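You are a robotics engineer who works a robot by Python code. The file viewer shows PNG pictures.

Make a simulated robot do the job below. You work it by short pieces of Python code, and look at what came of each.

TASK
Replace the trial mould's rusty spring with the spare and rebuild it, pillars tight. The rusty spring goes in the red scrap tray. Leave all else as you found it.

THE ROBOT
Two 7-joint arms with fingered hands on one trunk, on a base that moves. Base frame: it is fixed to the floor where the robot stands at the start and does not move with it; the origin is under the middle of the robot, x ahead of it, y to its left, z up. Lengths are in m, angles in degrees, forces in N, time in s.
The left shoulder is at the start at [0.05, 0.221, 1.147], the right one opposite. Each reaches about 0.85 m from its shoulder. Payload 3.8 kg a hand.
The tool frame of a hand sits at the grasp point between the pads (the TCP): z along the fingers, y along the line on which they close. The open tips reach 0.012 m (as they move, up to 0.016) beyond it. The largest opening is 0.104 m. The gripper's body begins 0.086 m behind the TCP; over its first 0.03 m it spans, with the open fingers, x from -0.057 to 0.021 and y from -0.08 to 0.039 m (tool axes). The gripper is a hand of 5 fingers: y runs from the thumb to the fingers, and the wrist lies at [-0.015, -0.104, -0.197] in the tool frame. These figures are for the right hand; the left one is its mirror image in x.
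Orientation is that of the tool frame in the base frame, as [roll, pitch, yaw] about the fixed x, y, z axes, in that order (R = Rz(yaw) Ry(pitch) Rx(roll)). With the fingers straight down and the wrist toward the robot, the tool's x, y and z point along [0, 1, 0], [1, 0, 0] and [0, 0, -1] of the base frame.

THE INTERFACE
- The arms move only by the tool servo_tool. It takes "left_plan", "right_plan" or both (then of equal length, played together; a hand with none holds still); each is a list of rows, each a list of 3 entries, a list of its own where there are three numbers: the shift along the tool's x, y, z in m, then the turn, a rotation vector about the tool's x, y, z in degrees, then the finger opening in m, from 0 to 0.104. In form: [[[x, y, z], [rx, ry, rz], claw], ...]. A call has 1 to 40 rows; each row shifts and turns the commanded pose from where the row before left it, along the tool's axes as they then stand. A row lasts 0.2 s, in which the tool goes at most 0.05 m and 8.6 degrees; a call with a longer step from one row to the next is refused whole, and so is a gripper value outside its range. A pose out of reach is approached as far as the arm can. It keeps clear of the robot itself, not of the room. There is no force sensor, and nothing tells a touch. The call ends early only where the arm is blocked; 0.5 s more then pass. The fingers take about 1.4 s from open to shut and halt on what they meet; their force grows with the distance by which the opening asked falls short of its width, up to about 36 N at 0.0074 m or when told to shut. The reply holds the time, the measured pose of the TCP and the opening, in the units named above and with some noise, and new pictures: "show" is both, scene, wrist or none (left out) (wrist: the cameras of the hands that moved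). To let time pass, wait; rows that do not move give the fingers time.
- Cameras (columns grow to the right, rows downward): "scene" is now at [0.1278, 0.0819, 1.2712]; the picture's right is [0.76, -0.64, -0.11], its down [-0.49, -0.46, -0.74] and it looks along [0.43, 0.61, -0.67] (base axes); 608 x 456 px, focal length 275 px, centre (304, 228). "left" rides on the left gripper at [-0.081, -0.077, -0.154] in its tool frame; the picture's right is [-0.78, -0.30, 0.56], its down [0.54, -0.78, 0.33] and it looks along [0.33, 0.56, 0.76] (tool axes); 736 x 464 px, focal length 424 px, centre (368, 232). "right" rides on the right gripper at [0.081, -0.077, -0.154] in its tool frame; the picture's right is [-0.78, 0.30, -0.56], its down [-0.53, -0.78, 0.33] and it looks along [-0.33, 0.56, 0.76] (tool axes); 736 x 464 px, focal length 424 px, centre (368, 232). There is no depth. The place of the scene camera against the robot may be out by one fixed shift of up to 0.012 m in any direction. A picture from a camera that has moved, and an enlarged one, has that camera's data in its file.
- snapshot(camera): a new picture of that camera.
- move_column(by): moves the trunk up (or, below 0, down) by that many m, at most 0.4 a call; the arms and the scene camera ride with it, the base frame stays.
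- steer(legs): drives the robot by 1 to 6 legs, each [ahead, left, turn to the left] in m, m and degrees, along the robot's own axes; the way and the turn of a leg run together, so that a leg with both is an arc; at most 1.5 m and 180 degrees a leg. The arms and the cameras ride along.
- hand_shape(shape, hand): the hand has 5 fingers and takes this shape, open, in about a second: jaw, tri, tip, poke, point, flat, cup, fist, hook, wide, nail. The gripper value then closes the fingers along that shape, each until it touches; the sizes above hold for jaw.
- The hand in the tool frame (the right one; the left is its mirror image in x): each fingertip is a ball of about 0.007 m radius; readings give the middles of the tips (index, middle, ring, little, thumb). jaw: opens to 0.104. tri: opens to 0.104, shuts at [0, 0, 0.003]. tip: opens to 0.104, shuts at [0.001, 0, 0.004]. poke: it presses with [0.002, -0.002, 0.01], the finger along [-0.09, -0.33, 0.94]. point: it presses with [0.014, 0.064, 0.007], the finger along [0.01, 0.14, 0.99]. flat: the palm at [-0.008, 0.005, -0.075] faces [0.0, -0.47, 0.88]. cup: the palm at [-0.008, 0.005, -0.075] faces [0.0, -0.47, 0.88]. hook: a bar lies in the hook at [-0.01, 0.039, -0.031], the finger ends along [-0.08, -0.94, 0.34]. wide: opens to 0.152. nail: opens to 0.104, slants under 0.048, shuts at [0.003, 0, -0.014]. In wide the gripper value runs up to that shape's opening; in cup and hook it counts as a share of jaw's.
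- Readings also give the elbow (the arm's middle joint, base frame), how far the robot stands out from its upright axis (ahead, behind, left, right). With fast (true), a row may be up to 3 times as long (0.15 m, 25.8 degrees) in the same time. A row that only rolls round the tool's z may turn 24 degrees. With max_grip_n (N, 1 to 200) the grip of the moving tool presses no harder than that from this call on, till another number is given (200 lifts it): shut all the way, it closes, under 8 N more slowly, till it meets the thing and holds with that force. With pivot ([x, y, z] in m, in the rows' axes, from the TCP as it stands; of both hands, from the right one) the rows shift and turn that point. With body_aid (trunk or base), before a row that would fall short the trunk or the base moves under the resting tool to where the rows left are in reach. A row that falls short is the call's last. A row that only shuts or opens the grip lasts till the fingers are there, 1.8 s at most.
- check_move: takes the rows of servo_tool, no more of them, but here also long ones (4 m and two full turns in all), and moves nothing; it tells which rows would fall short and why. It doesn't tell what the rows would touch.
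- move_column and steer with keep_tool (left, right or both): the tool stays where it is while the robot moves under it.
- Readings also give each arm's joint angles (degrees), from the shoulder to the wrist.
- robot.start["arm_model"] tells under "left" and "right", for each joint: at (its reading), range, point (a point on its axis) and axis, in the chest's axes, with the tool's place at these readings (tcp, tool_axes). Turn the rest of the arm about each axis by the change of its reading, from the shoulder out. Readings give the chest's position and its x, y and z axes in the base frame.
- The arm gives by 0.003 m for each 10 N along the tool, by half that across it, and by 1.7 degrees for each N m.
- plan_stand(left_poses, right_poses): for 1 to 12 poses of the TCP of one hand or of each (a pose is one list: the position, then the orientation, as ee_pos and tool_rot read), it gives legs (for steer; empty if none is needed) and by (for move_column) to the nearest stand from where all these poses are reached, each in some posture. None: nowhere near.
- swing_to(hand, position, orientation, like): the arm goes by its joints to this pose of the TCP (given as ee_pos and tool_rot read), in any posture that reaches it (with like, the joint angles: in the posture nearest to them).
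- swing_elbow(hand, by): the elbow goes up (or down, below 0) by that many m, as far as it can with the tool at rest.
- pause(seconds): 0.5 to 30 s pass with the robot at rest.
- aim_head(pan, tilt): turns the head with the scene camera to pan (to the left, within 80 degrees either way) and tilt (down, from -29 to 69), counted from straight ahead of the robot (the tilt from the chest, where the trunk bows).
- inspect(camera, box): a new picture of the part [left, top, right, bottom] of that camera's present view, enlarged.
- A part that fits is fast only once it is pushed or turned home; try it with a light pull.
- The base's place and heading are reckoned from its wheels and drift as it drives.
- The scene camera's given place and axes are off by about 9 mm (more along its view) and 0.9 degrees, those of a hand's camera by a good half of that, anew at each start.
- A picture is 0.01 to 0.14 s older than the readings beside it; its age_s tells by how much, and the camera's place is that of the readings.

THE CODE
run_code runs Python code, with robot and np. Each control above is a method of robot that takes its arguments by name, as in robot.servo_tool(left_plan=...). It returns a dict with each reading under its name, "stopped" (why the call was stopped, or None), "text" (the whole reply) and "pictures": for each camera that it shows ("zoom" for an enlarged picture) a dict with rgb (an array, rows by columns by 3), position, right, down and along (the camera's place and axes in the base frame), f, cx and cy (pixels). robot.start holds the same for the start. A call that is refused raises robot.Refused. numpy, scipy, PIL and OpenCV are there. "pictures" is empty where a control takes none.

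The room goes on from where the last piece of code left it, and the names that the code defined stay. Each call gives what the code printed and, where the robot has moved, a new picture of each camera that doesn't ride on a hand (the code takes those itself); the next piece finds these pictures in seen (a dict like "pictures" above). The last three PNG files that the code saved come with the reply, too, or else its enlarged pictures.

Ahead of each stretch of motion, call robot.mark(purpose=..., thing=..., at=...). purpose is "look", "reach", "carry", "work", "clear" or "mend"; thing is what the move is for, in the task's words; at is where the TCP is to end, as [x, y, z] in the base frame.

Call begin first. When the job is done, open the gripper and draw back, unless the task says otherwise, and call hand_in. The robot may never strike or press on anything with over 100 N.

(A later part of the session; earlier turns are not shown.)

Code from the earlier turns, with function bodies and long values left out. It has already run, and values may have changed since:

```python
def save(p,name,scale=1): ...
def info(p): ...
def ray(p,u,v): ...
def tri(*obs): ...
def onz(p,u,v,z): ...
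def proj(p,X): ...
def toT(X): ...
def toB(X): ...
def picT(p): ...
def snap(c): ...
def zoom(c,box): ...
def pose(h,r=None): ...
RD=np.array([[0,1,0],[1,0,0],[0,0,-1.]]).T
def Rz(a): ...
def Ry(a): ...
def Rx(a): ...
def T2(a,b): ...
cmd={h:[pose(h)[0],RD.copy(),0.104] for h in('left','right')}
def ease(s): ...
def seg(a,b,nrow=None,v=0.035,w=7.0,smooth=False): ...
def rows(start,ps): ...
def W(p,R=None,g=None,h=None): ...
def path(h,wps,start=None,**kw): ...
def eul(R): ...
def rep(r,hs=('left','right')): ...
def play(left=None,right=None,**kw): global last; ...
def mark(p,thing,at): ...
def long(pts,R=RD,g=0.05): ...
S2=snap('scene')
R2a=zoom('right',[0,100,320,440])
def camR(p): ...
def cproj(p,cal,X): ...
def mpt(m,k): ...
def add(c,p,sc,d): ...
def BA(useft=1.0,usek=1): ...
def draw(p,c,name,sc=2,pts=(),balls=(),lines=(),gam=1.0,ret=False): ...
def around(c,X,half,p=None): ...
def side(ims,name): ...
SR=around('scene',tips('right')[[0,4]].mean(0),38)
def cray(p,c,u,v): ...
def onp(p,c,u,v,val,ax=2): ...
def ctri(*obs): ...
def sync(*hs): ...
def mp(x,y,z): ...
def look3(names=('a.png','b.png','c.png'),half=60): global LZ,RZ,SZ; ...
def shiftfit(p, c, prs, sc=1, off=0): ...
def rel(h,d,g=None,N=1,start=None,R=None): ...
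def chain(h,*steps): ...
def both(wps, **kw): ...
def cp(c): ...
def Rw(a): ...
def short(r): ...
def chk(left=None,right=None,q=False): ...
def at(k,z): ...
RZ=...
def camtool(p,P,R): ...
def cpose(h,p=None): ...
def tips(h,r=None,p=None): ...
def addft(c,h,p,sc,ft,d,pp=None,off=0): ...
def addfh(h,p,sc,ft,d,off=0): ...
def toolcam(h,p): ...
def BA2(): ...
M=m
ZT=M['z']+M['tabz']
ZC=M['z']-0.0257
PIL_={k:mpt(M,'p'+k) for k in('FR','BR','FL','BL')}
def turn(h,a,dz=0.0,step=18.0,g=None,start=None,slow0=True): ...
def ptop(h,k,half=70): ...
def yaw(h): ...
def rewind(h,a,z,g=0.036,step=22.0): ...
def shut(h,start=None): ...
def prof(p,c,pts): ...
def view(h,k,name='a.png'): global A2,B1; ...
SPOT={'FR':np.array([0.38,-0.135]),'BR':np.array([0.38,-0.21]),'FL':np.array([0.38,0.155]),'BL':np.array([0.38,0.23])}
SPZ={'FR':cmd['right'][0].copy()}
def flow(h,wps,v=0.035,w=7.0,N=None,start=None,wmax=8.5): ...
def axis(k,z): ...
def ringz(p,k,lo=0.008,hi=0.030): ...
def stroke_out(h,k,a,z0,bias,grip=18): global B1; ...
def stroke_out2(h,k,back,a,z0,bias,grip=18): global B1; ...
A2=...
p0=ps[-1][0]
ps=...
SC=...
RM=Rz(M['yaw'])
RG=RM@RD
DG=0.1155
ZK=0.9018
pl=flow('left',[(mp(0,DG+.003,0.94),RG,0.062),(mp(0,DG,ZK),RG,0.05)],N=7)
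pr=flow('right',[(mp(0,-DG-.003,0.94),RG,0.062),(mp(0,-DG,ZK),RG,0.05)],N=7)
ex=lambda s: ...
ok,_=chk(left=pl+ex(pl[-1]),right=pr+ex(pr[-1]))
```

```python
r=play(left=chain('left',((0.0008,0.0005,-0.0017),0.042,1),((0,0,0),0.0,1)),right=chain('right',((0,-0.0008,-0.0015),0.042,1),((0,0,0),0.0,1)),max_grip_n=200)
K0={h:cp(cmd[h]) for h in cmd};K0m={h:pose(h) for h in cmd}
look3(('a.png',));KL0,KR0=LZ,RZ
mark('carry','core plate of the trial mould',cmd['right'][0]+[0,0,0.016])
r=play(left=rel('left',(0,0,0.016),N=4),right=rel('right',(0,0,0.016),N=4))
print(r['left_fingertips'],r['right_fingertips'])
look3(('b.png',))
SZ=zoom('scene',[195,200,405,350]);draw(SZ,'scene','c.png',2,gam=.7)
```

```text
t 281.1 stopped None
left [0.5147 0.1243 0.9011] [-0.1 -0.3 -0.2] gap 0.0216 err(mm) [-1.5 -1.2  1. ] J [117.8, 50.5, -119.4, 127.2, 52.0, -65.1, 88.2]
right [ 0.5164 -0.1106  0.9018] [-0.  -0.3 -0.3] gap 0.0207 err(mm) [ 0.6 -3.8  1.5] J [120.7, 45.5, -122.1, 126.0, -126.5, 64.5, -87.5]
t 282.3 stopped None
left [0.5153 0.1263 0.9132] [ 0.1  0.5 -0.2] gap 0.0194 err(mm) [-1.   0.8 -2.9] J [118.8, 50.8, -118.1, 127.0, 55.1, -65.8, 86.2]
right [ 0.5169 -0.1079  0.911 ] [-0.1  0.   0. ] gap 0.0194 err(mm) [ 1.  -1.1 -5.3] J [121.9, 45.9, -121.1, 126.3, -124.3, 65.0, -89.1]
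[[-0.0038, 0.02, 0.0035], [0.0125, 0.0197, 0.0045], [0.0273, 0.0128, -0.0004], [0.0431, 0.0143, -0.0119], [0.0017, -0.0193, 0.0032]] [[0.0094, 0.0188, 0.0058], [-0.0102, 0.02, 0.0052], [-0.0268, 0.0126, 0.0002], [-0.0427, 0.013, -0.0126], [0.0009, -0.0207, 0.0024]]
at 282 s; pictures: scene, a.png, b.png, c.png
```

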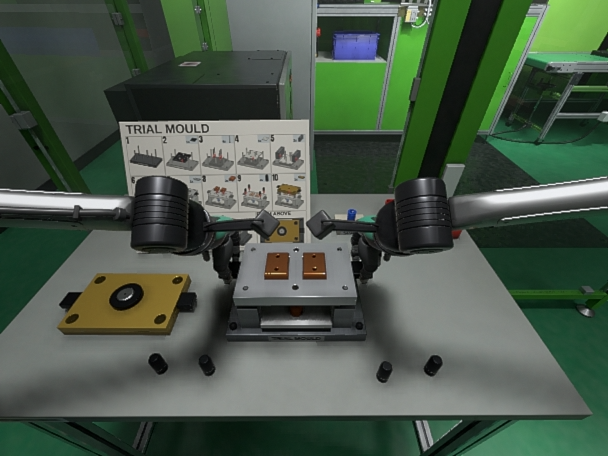

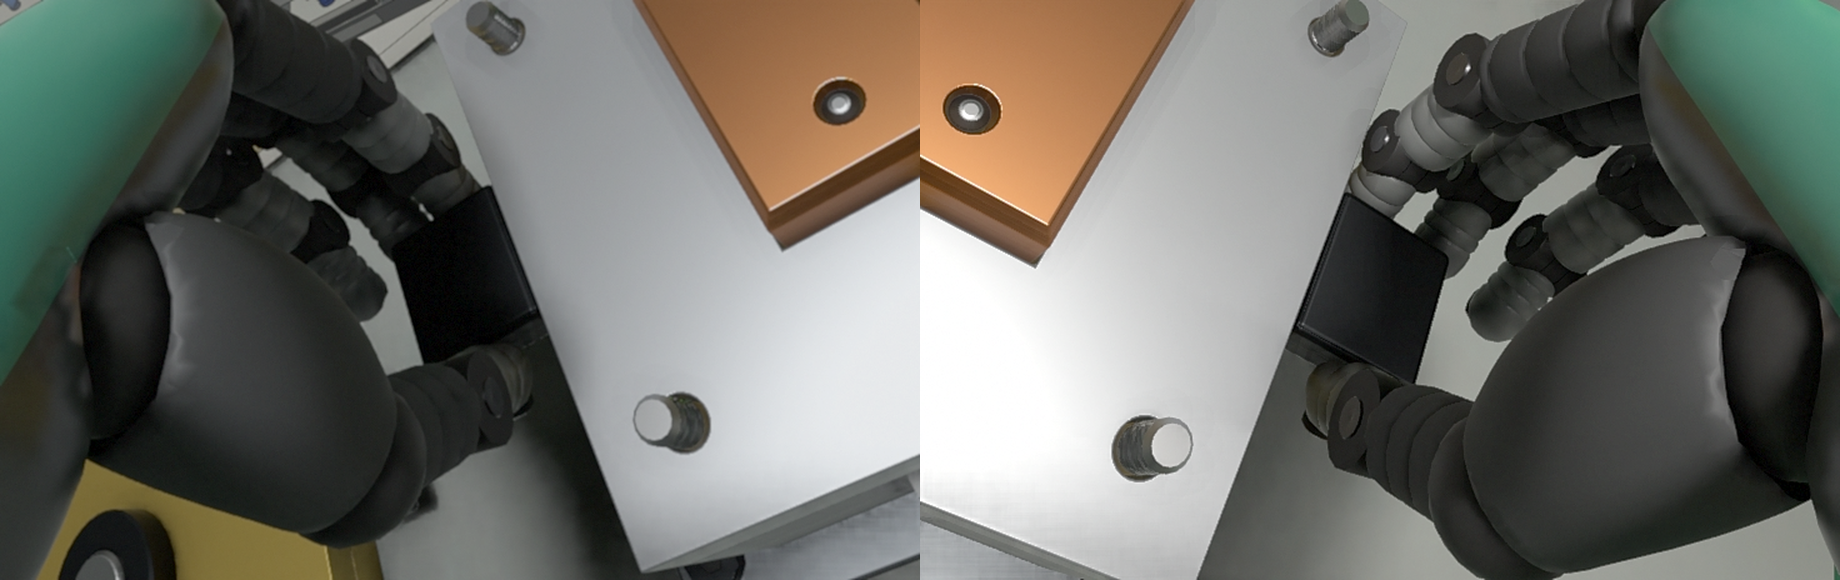

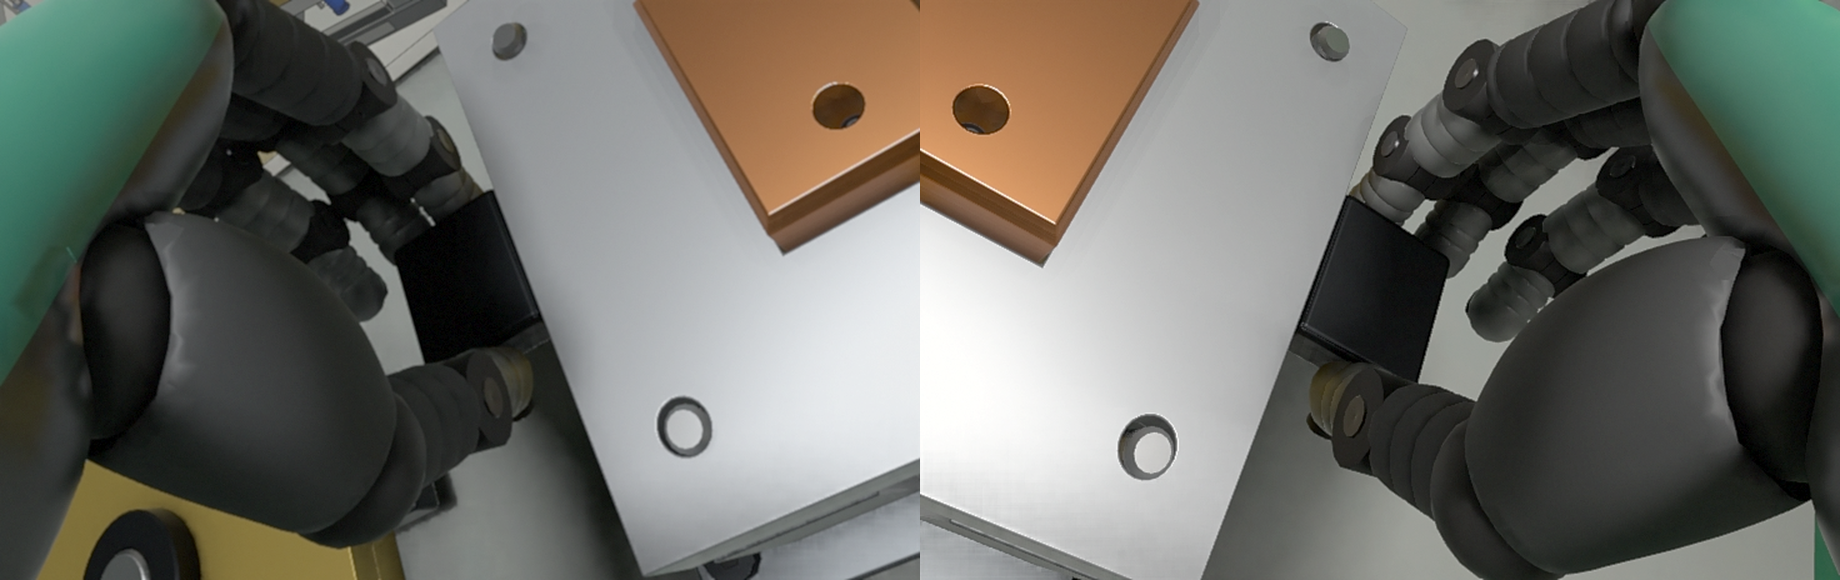

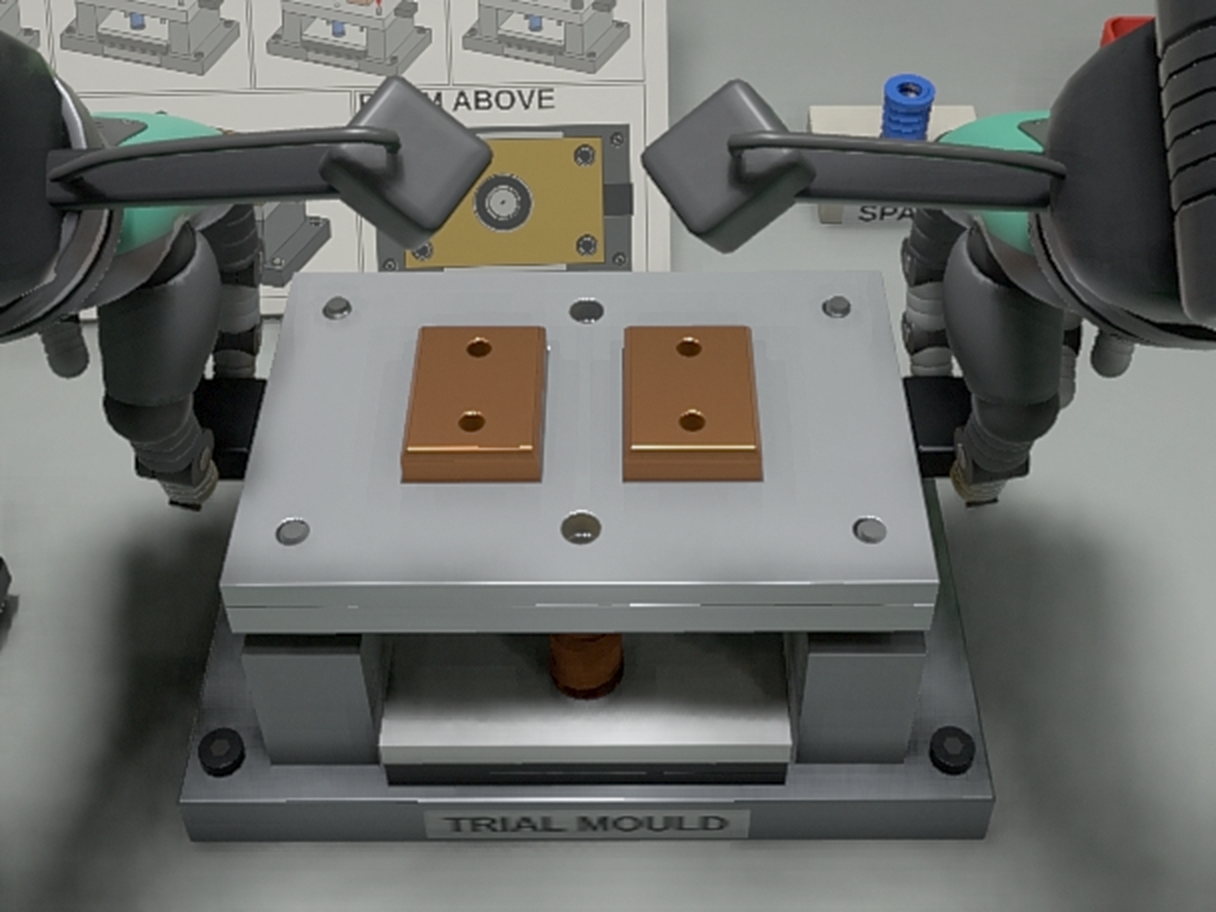

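```python
mark('carry','core plate of the trial mould',cmd['right'][0]+[0,0,0.045])
r=play(**both([(0,0,0.045)],N=7))
look3(('b.png',));KL1,KR1=LZ,RZ
K1={h:cp(cmd[h]) for h in cmd};K1m={h:pose(h) for h in cmd}
KS1=zoom('scene',[195,200,405,350]);draw(KS1,'scene','c.png',2,gam=.7)
```

```text
t 284.2 stopped None
left [0.5178 0.1245 0.9614] [0.1 0.4 0. ] gap 0.0194 err(mm) [ 1.6 -1.   0.3] J [125.1, 51.5, -114.9, 127.1, 64.0, -68.6, 81.8]
right [ 0.5186 -0.1077  0.9628] [-0.  -0.1  0. ] gap 0.0194 err(mm) [ 2.8 -0.9  1.5] J [128.3, 47.3, -117.7, 126.6, -115.1, 67.3, -94.4]
at 284 s; pictures: scene, b.png, c.png
```

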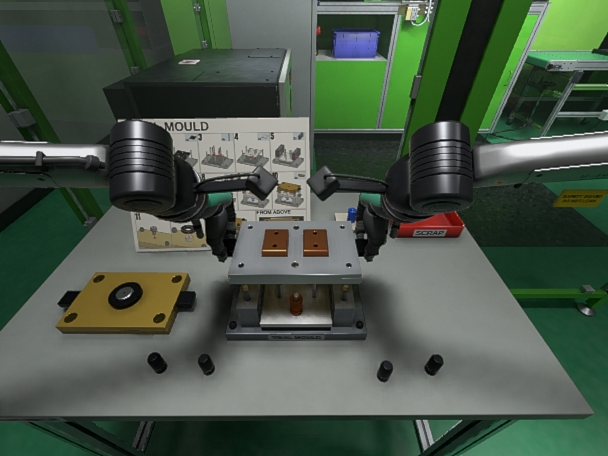

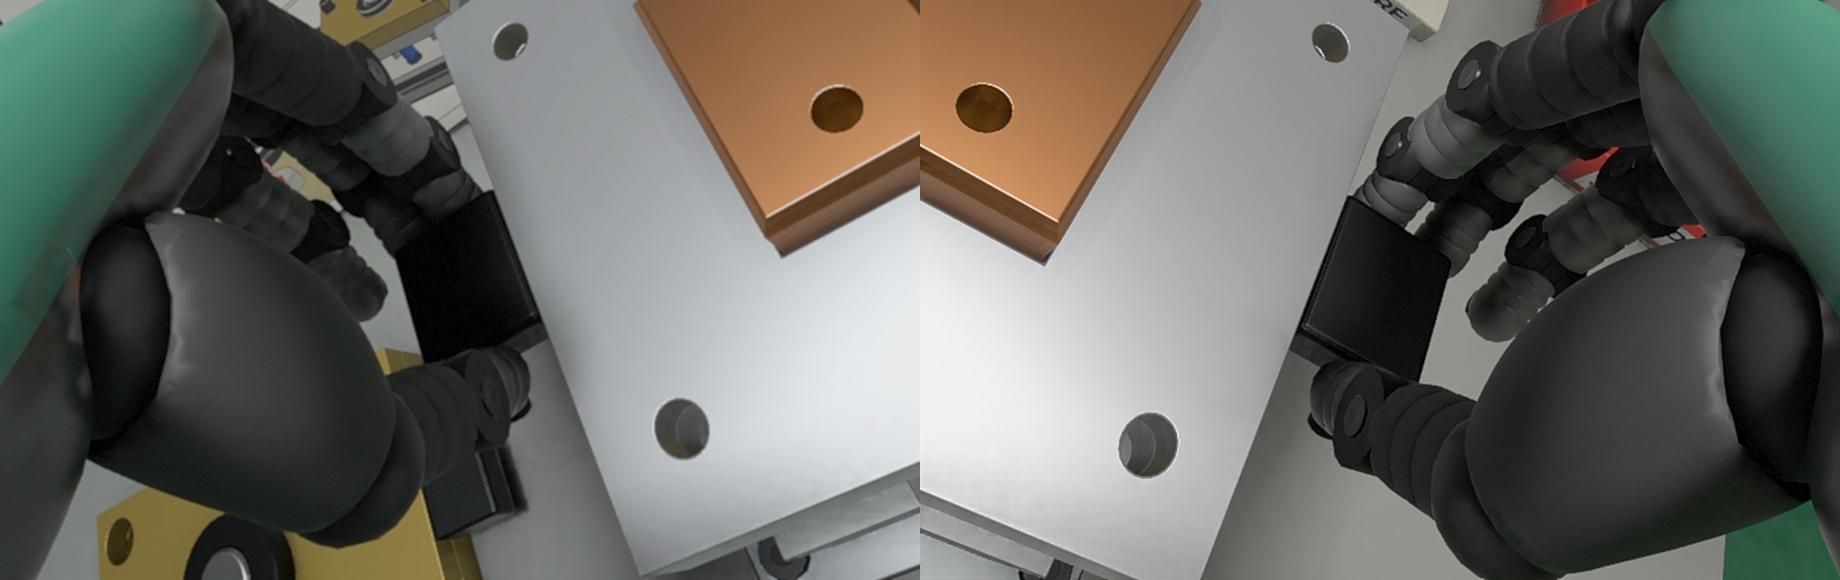

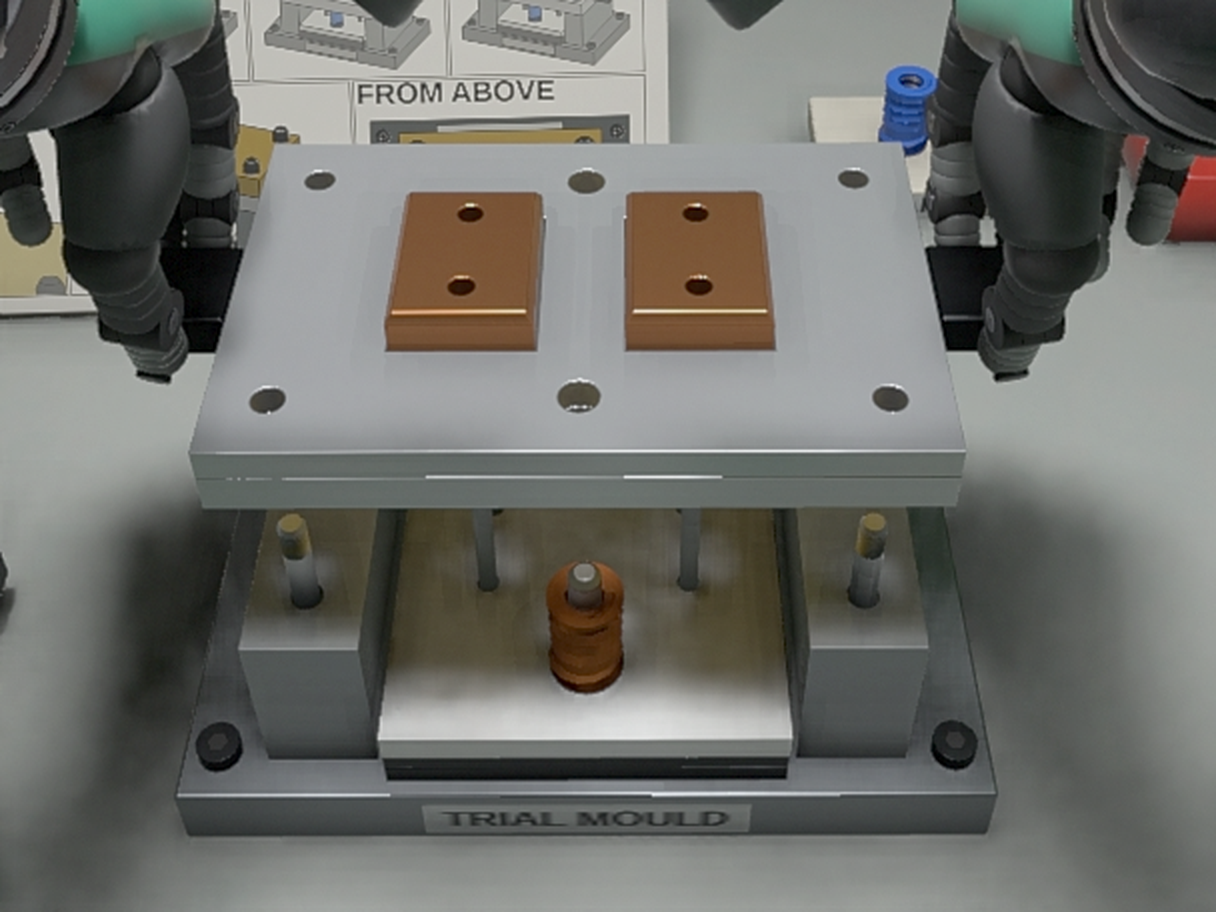

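```python
mark('carry','core plate of the trial mould',cmd['right'][0]+[0,-0.313,-0.1445])
b=both([(0,-0.15,0.004),(0,-0.27,0.0),(0,-0.313,-0.05),(0,-0.313,-0.128)],v=0.028)
for h in b: b[h]+=rel(h,(0,0,-0.0165),N=4,start=b[h][-1])
ok,_=chk(**b)
if ok:
    r=play(**b)
    look3(('b.png',))
    SZ=zoom('scene',[348,220,608,400]);draw(SZ,'scene','c.png',2,gam=.7)
```

```text
every row is in reach
t 288.6 stopped None
left [ 0.5168 -0.1876  0.8177] [-0.3 -0.1 -0.3] gap 0.0197 err(mm) [ 0.6 -0.1  1.1] J [77.5, -7.7, -91.8, 77.1, 32.6, -84.2, 88.6]
right [ 0.5176 -0.4196  0.8184] [ 0.1 -0.3  0.3] gap 0.0186 err(mm) [1.7 0.2 1.6] J [119.6, 91.5, -133.3, 110.0, -119.1, 35.8, -146.8]
at 289 s; pictures: scene, b.png, c.png
```

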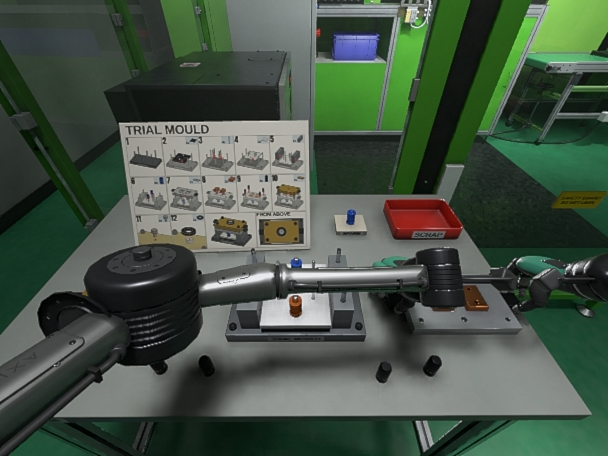

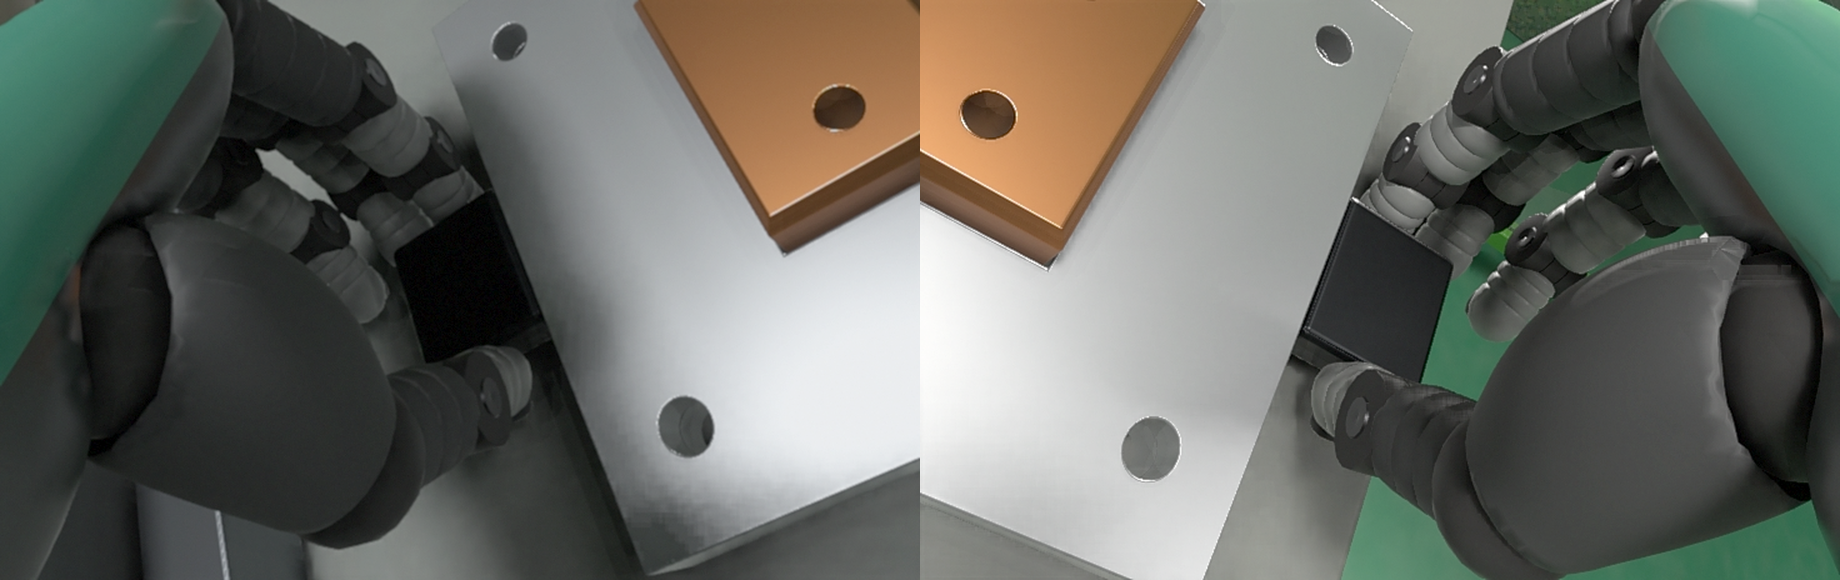

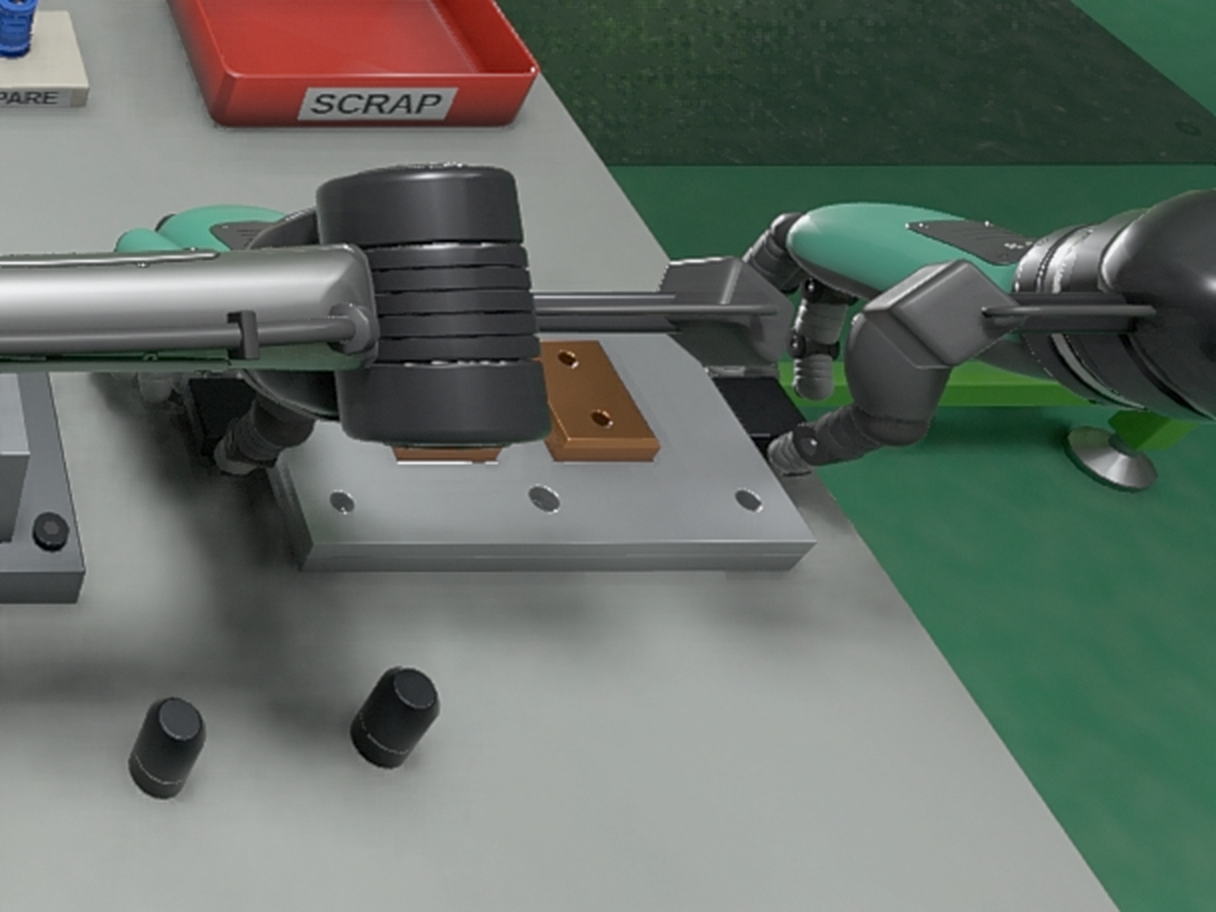

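```python
K2={h:cp(cmd[h]) for h in cmd};K2m={h:pose(h) for h in cmd}
mark('clear','core plate of the trial mould',(0.50,0.26,0.99))
bl=rel('left',(0,0,0),0.052,1);br=rel('right',(0,0,0),0.052,1)
pL=cmd['left'][0];pR=cmd['right'][0]
bl+=flow('left',[(pL+[0,0,0.06],None,None),(pL+[0,0.005,0.14],None,None),((0.51,-0.08,0.99),None,None),((0.50,0.26,0.99),None,0.055)],start=bl[-1],N=18)
br+=flow('right',[(pR+[0,0,0.06],None,None),(pR+[0,0.002,0.13],None,None),((0.51,-0.34,0.985),Rw(-12),None),((0.48,-0.10,0.985),Rw(-65),0.055)],start=br[-1],N=18)
print(max(np.linalg.norm(x[0]) for x in rows(cmd['left'],bl)),max(np.linalg.norm(x[1]) for x in rows(cmd['right'],br)))
ok,_=chk(left=bl,right=br)
if ok:
    r=play(left=bl,right=br)
    mark('reach','rusty spring',(0.475,0.0095,0.875))
    r=robot.hand_shape(shape='tri',hand='right');last=r;cmd['right'][2]=0.104
    SE=zoom('scene',[215,235,375,350]);draw(SE,'scene','a.png',2.5,gam=.7)
    LE=snap('left');RE=snap('right');side([draw(LE,'left',0,1.25,gam=.7,ret=1),draw(RE,'right',0,1.25,gam=.7,ret=1)],'b.png')
```

```text
0.044078812323249617 5.858938985568293
every row is in reach
t 293.9 stopped None
left [0.4984 0.2609 0.9909] [ 0.   0.1 -0.3] gap 0.0542 err(mm) [-1.6  0.9  0.9] J [93.5, 81.8, -77.3, 131.5, 66.3, -72.7, 52.3]
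right [ 0.4808 -0.1017  0.9843] [  0.    0.  -64.8] gap 0.0534 err(mm) [ 0.8 -1.7 -0.7] J [128.7, 24.1, -114.0, 113.2, -88.4, 101.4, -34.4]
at 295 s; pictures: scene, a.png, b.png
```

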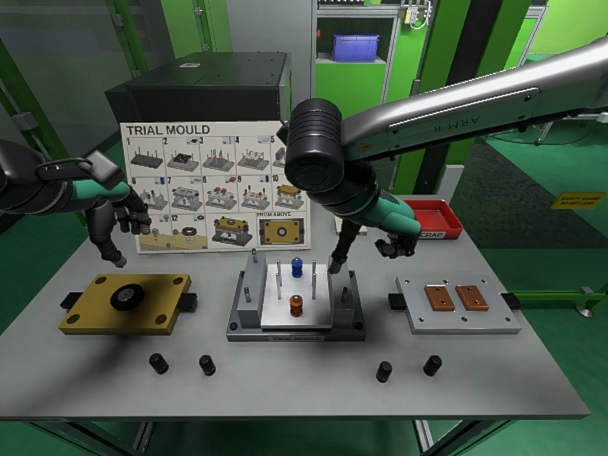

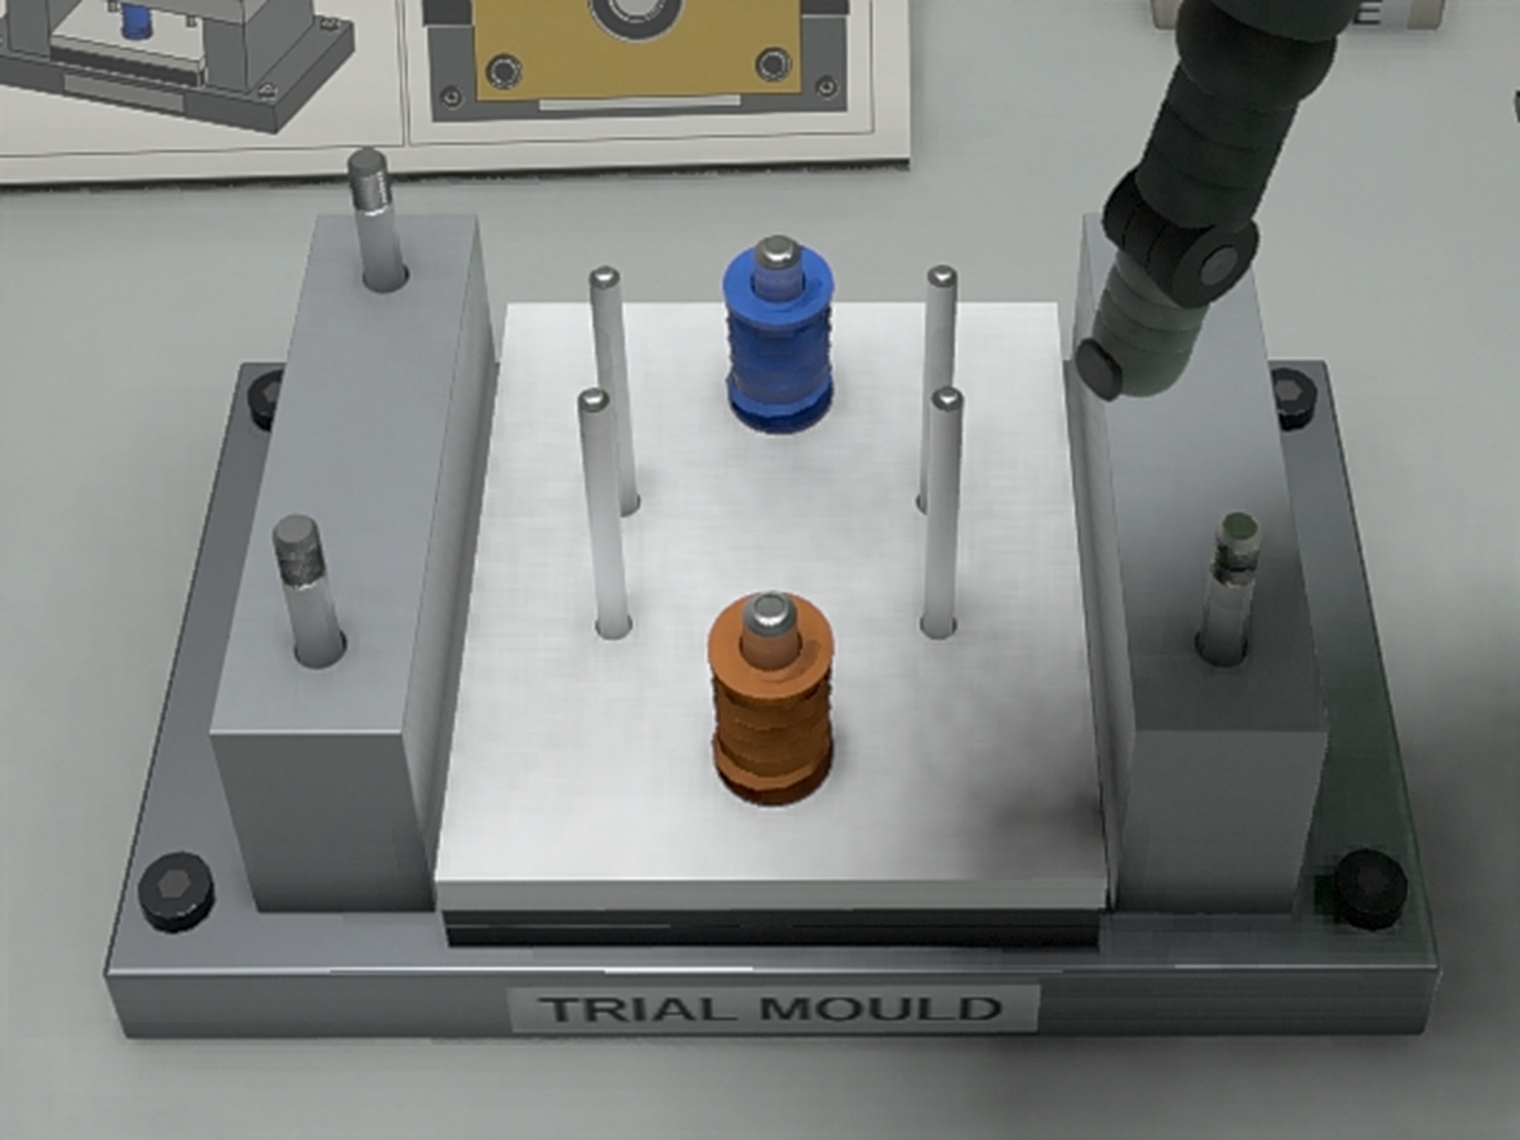

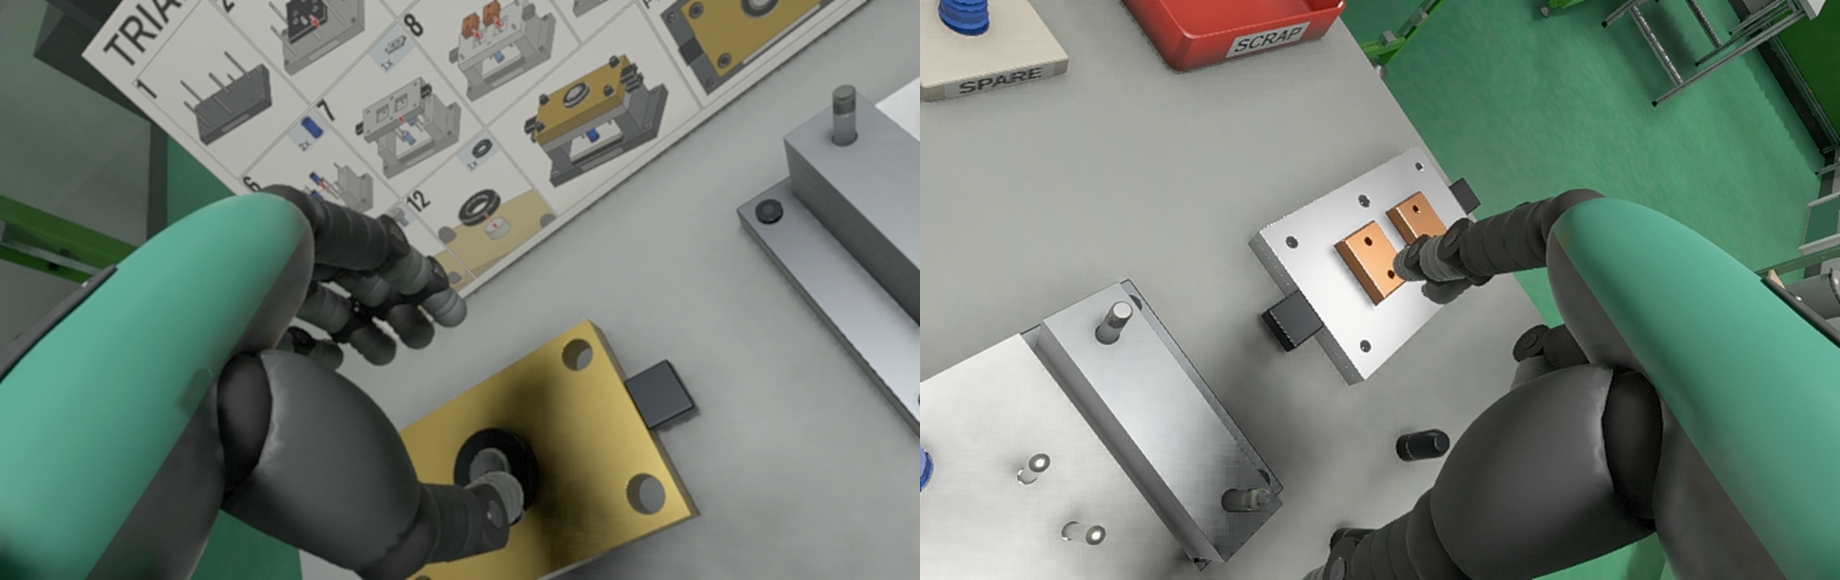

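```python
def reg(p,sc,d):
    # shift of the head camera so that the mould's base fits; returns a corrected picture
    sh,e=shiftfit(p,'scene',[(mpt(M,k),uv) for k,uv in d.items()],sc);print('reg',sh,e)
    q=dict(p);q['position']=p['position']+sh/1000;return q
SEc=reg(SE,2.5,dict(bFL=(104,972),bFR=(1441,969),sFL=(175,886),sFR=(1373,885),bBL=(240,364),bBR=(1326,362)))
SCc=reg(SC,2.5,dict(bFL=(168,952),bFR=(1293,951),sFL=(227,879),sFR=(1234,877)))
hF=onp(SCc,'scene',727/2.5,611/2.5,ZC);hB=onp(SCc,'scene',734/2.5,306/2.5,ZC);print('holes',hF,hB)
for nm,uv in dict(FL=(335,612),FR=(1118,611),BL=(394,303),BR=(1074,301)).items():print(nm,onp(SCc,'scene',uv[0]/2.5,uv[1]/2.5,ZC),PIL_[nm])
xg=(M['x']-(hB[0]-hF[0])/2)
for nm,uv in dict(pintop=(769,606),top=(771,646),bot=(773,752)).items():print(nm,onp(SEc,'scene',uv[0]/2.5,uv[1]/2.5,xg,0))
print('dia',np.linalg.norm(onp(SEc,'scene',708/2.5,646/2.5,xg,0)-onp(SEc,'scene',834/2.5,646/2.5,xg,0)),'pin',np.linalg.norm(onp(SEc,'scene',742/2.5,620/2.5,xg,0)-onp(SEc,'scene',797/2.5,620/2.5,xg,0)))
print('stud top',onp(SEc,'scene',296/2.5,531/2.5,PIL_['FL'][0],0),onp(SEc,'scene',1239/2.5,527/2.5,PIL_['FR'][0],0),onp(SEc,'scene',367/2.5,160/2.5,PIL_['BL'][0],0))
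print('ej',ctri((SEc,'scene',947/2.5,397/2.5),(RE,'right',(1096-920)/1.25,535/1.25)),ctri((SEc,'scene',942/2.5,274/2.5),(RE,'right',(1040-920)/1.25,462/1.25)))
print('spare top',ctri((SR,'scene',(1111-912)/1.5,234/1.5),(R2a,'right',987/2,69/2),(KS1,'scene',911/2,79/2)))
print('spare bot',ctri((SR,'scene',(1099-912)/1.5,327/1.5),(R2a,'right',944/2,113/2),(RE,'right',(963-920)/1.25,16/1.25)))
print('block',ctri((SR,'scene',(1242-912)/1.5,398/1.5),(R2a,'right',988/2,226/2),(RE,'right',(1068-920)/1.25,59/1.25)))
for nm,(u,v) in dict(FL=(391,220),FR=(456,220),BR=(440,192),BL=(381,192)).items():print('tray rim',nm,onp(S2,'scene',u,v,ZT+0.03))
```

```text
reg [ 0.1  0.4 -0.1] [ 0.1  0.2 -0.  -0.3 -0.1  1.  -0.1 -0.   0.5 -0.6 -0.4 -0.5]
reg [ 0.1  0.3 -0.7] [-0.1 -0.1 -0.3 -1.1 -0.   0.8  0.4  0.4]
holes [0.4715 0.0095 0.9079] [0.5596 0.0096 0.9079]
FL [0.4713 0.0908 0.9079] [0.4707 0.0903 0.9495]
FR [ 0.4715 -0.0717  0.9079] [ 0.471  -0.0715  0.9495]
BL [0.5606 0.0906 0.9079] [0.5603 0.0905 0.9495]
BR [ 0.5613 -0.0717  0.9079] [ 0.5606 -0.0713  0.9495]
pintop [0.4716 0.0098 0.8967]
top [0.4716 0.0096 0.8848]
bot [0.4716 0.0097 0.8511]
dia 0.022712741940646826 pin 0.009808232971522737
stud top [0.4707 0.0904 0.9193] [ 0.471  -0.0712  0.9199] [0.5603 0.0905 0.9199]
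ej (array([ 0.5004, -0.0218,  0.9192]), [0.0003, 0.0003]) (array([ 0.5303, -0.0219,  0.9194]), [0.0003, 0.0003])
spare top (array([ 0.7651, -0.1305,  0.8533]), [0.0002, 0.0002, 0.0004])
spare bot (array([ 0.7705, -0.1319,  0.8131]), [0.0006, 0.0015, 0.0019])
block (array([ 0.7308, -0.1688,  0.8165]), [0.0009, 0.0016, 0.0025])
tray rim FL [ 0.7163 -0.2343  0.8317]
tray rim FR [ 0.7164 -0.4054  0.8317]
tray rim BR [ 0.8511 -0.4147  0.8317]
tray rim BL [ 0.8507 -0.2373  0.8317]
at 295 s; pictures: none, as the robot has not moved
```

```python
GP=np.array([0.4713,0.0096]);ZS=0.8755
mark('reach','rusty spring',np.r_[GP,ZS])
ps=flow('right',[((0.473,-0.03,0.975),Rw(-90),0.055),((*GP,0.945),Rw(-100),0.04),((*GP,0.935),Rw(-100),0.04)],v=0.03,w=7)
ok,_=chk(right=ps+rel('right',(0,0,ZS-0.935),None,4,start=ps[-1]))
if ok:
    r=play(right=ps)
    A2=zoom('right',[190,200,490,464]);B1=around('scene',np.r_[GP,0.91],48);print(cpose('right',A2)[0],r['right_fingertips'])
    side([draw(A2,'right',0,1.25,gam=.6,ret=1,pts=[np.r_[GP,0.8967]]),draw(B1,'scene',0,1.27,gam=.6,pts=[np.r_[GP,0.8967]],ret=1)],'a.png')
```

```text
every row is in reach
t 296.9 stopped None
right [0.4722 0.0098 0.9369] [   0.1    0.2 -100.1] gap 0.0366 err(mm) [0.9 0.2 1.9] J [117.5, -2.1, -113.0, 81.6, -69.0, 107.6, -4.1]
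[0.4729 0.0085 0.9366] [[0.0089, 0.0248, 0.0042], [-0.0091, 0.0239, 0.0046], [-0.0256, -0.0069, -0.0563], [-0.036, -0.0078, -0.0633], [0.0002, -0.0233, 0.0025]]
at 297 s; pictures: scene, a.png
```

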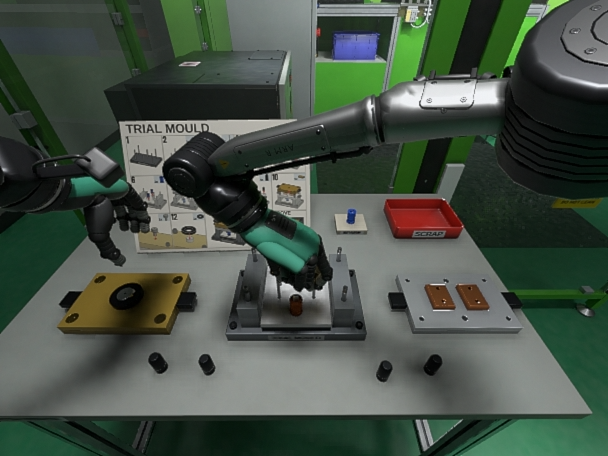

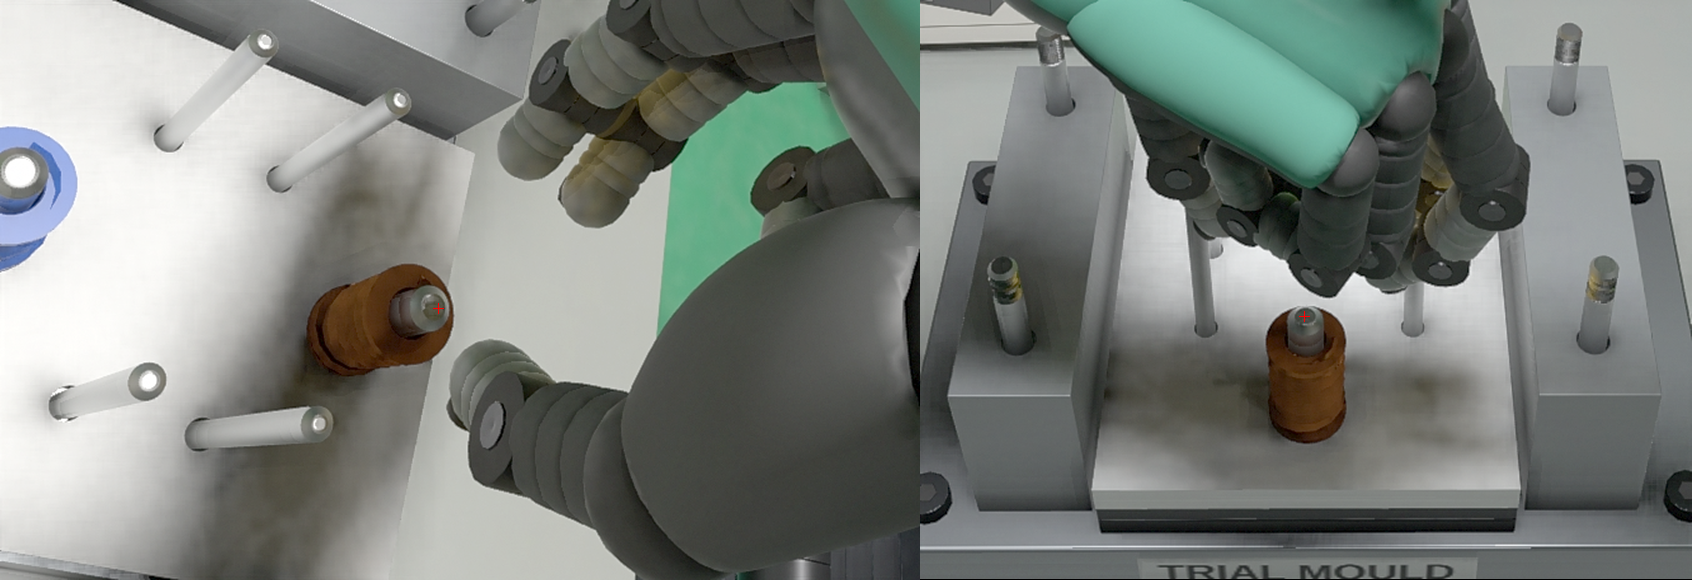

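```python
ps=flow('right',[((GP[0]-0.0005,GP[1]+0.0003,0.874),None,0.04)],N=5)
r=play(right=ps)
A0=zoom('right',[190,200,490,464])
r=play(right=shut('right'),max_grip_n=12)
A2=zoom('right',[190,200,490,464]);B1=around('scene',np.r_[GP,0.89],48);print(cpose('right',A2)[0],r['right_fingertips'])
side([draw(A0,'right',0,1.25,gam=.6,ret=1,pts=[np.r_[GP,0.8967]]),draw(A2,'right',0,1.25,gam=.6,ret=1,pts=[np.r_[GP,0.8967]])],'a.png')
draw(B1,'scene','b.png',1.5,gam=.6,pts=[np.r_[GP,0.8967]])
RUS0=A2
```

```text
t 298.4 stopped None
right [0.47   0.0116 0.8755] [   0.2    0.1 -100.1] gap 0.0406 err(mm) [-0.8  1.7  1.5] J [105.9, -1.8, -111.1, 80.3, -79.1, 107.5, -1.3]
t 300.1 stopped None
right [0.4705 0.0114 0.8753] [   0.1    0.2 -100.1] gap 0.0171 err(mm) [-0.3  1.5  1.3] J [106.0, -1.8, -111.1, 80.3, -79.1, 107.4, -1.3]
[0.47   0.0103 0.8746] [[0.0094, 0.0134, 0.0043], [-0.0086, 0.0132, 0.0042], [-0.0255, -0.007, -0.0579], [-0.0354, -0.007, -0.0647], [0.0, -0.0175, 0.0024]]
at 300 s; pictures: scene, a.png, b.png
```

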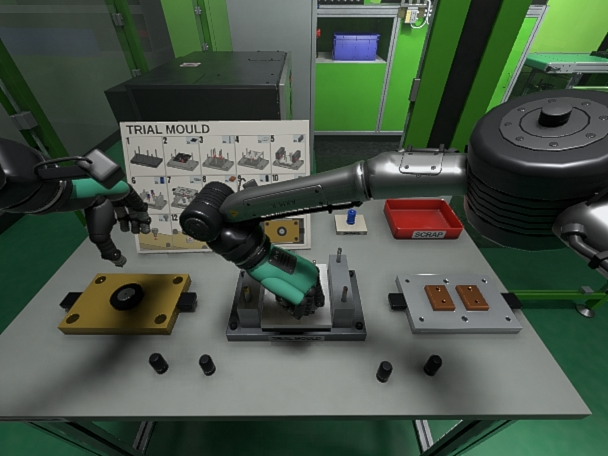

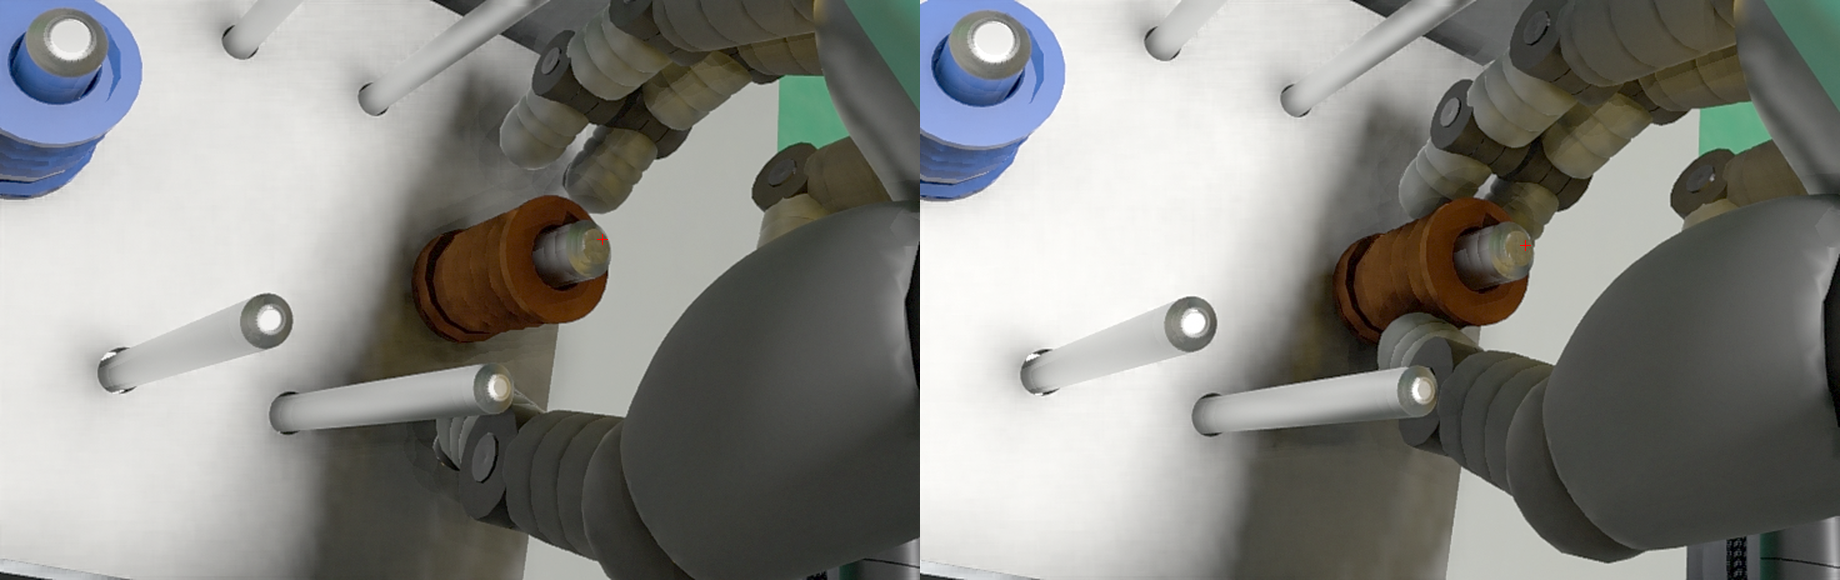

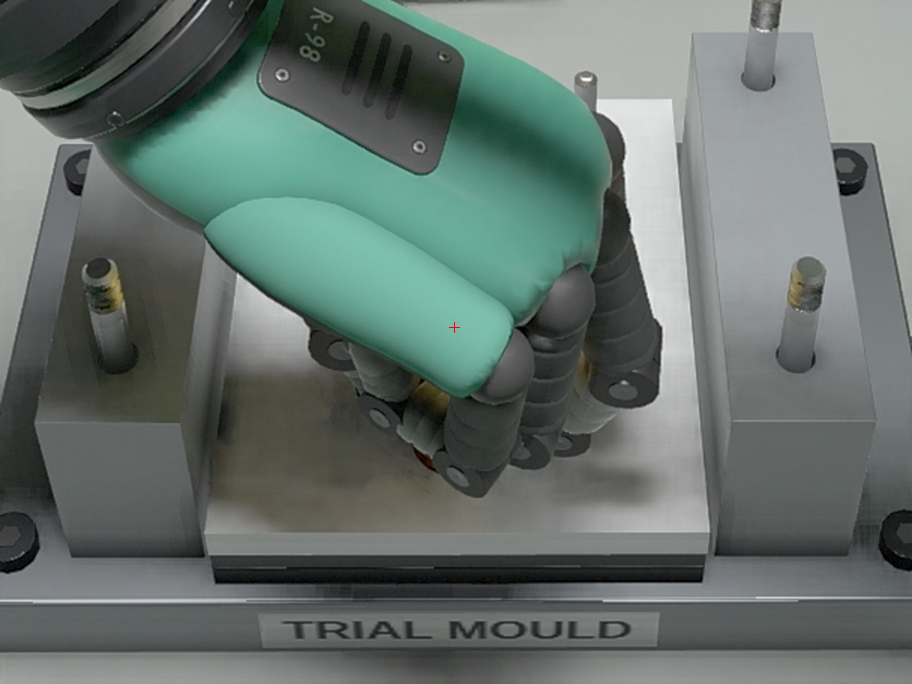

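```python
mark('carry','rusty spring',(0.765,-0.315,0.835))
SP0=cp(cmd['right'])
r=play(right=flow('right',[(cmd['right'][0]+[0,0,0.062],None,None)],N=6))
A2=zoom('right',[190,200,490,464]);B1=around('scene',np.r_[GP,0.91],48);print(cpose('right',A2)[0],r['right_fingertips'])
side([draw(A2,'right',0,1.25,gam=.6,ret=1,pts=[np.r_[GP,0.8967]]),draw(B1,'scene',0,1.27,gam=.6,pts=[np.r_[GP,0.8967]],ret=1)],'a.png')
RUS1,RUS1s=A2,B1
```

```text
t 301.7 stopped None
right [0.4701 0.0112 0.9366] [   0.2    0.2 -100.1] gap 0.0171 err(mm) [-0.7  1.3  0.6] J [114.2, -1.6, -110.3, 81.1, -72.1, 109.7, -3.2]
[0.4718 0.0138 0.9383] [[0.0092, 0.0139, 0.0033], [-0.0085, 0.0121, 0.0038], [-0.0241, -0.0055, -0.0656], [-0.0373, -0.0056, -0.0706], [0.0, -0.016, 0.0016]]
at 302 s; pictures: scene, a.png
```

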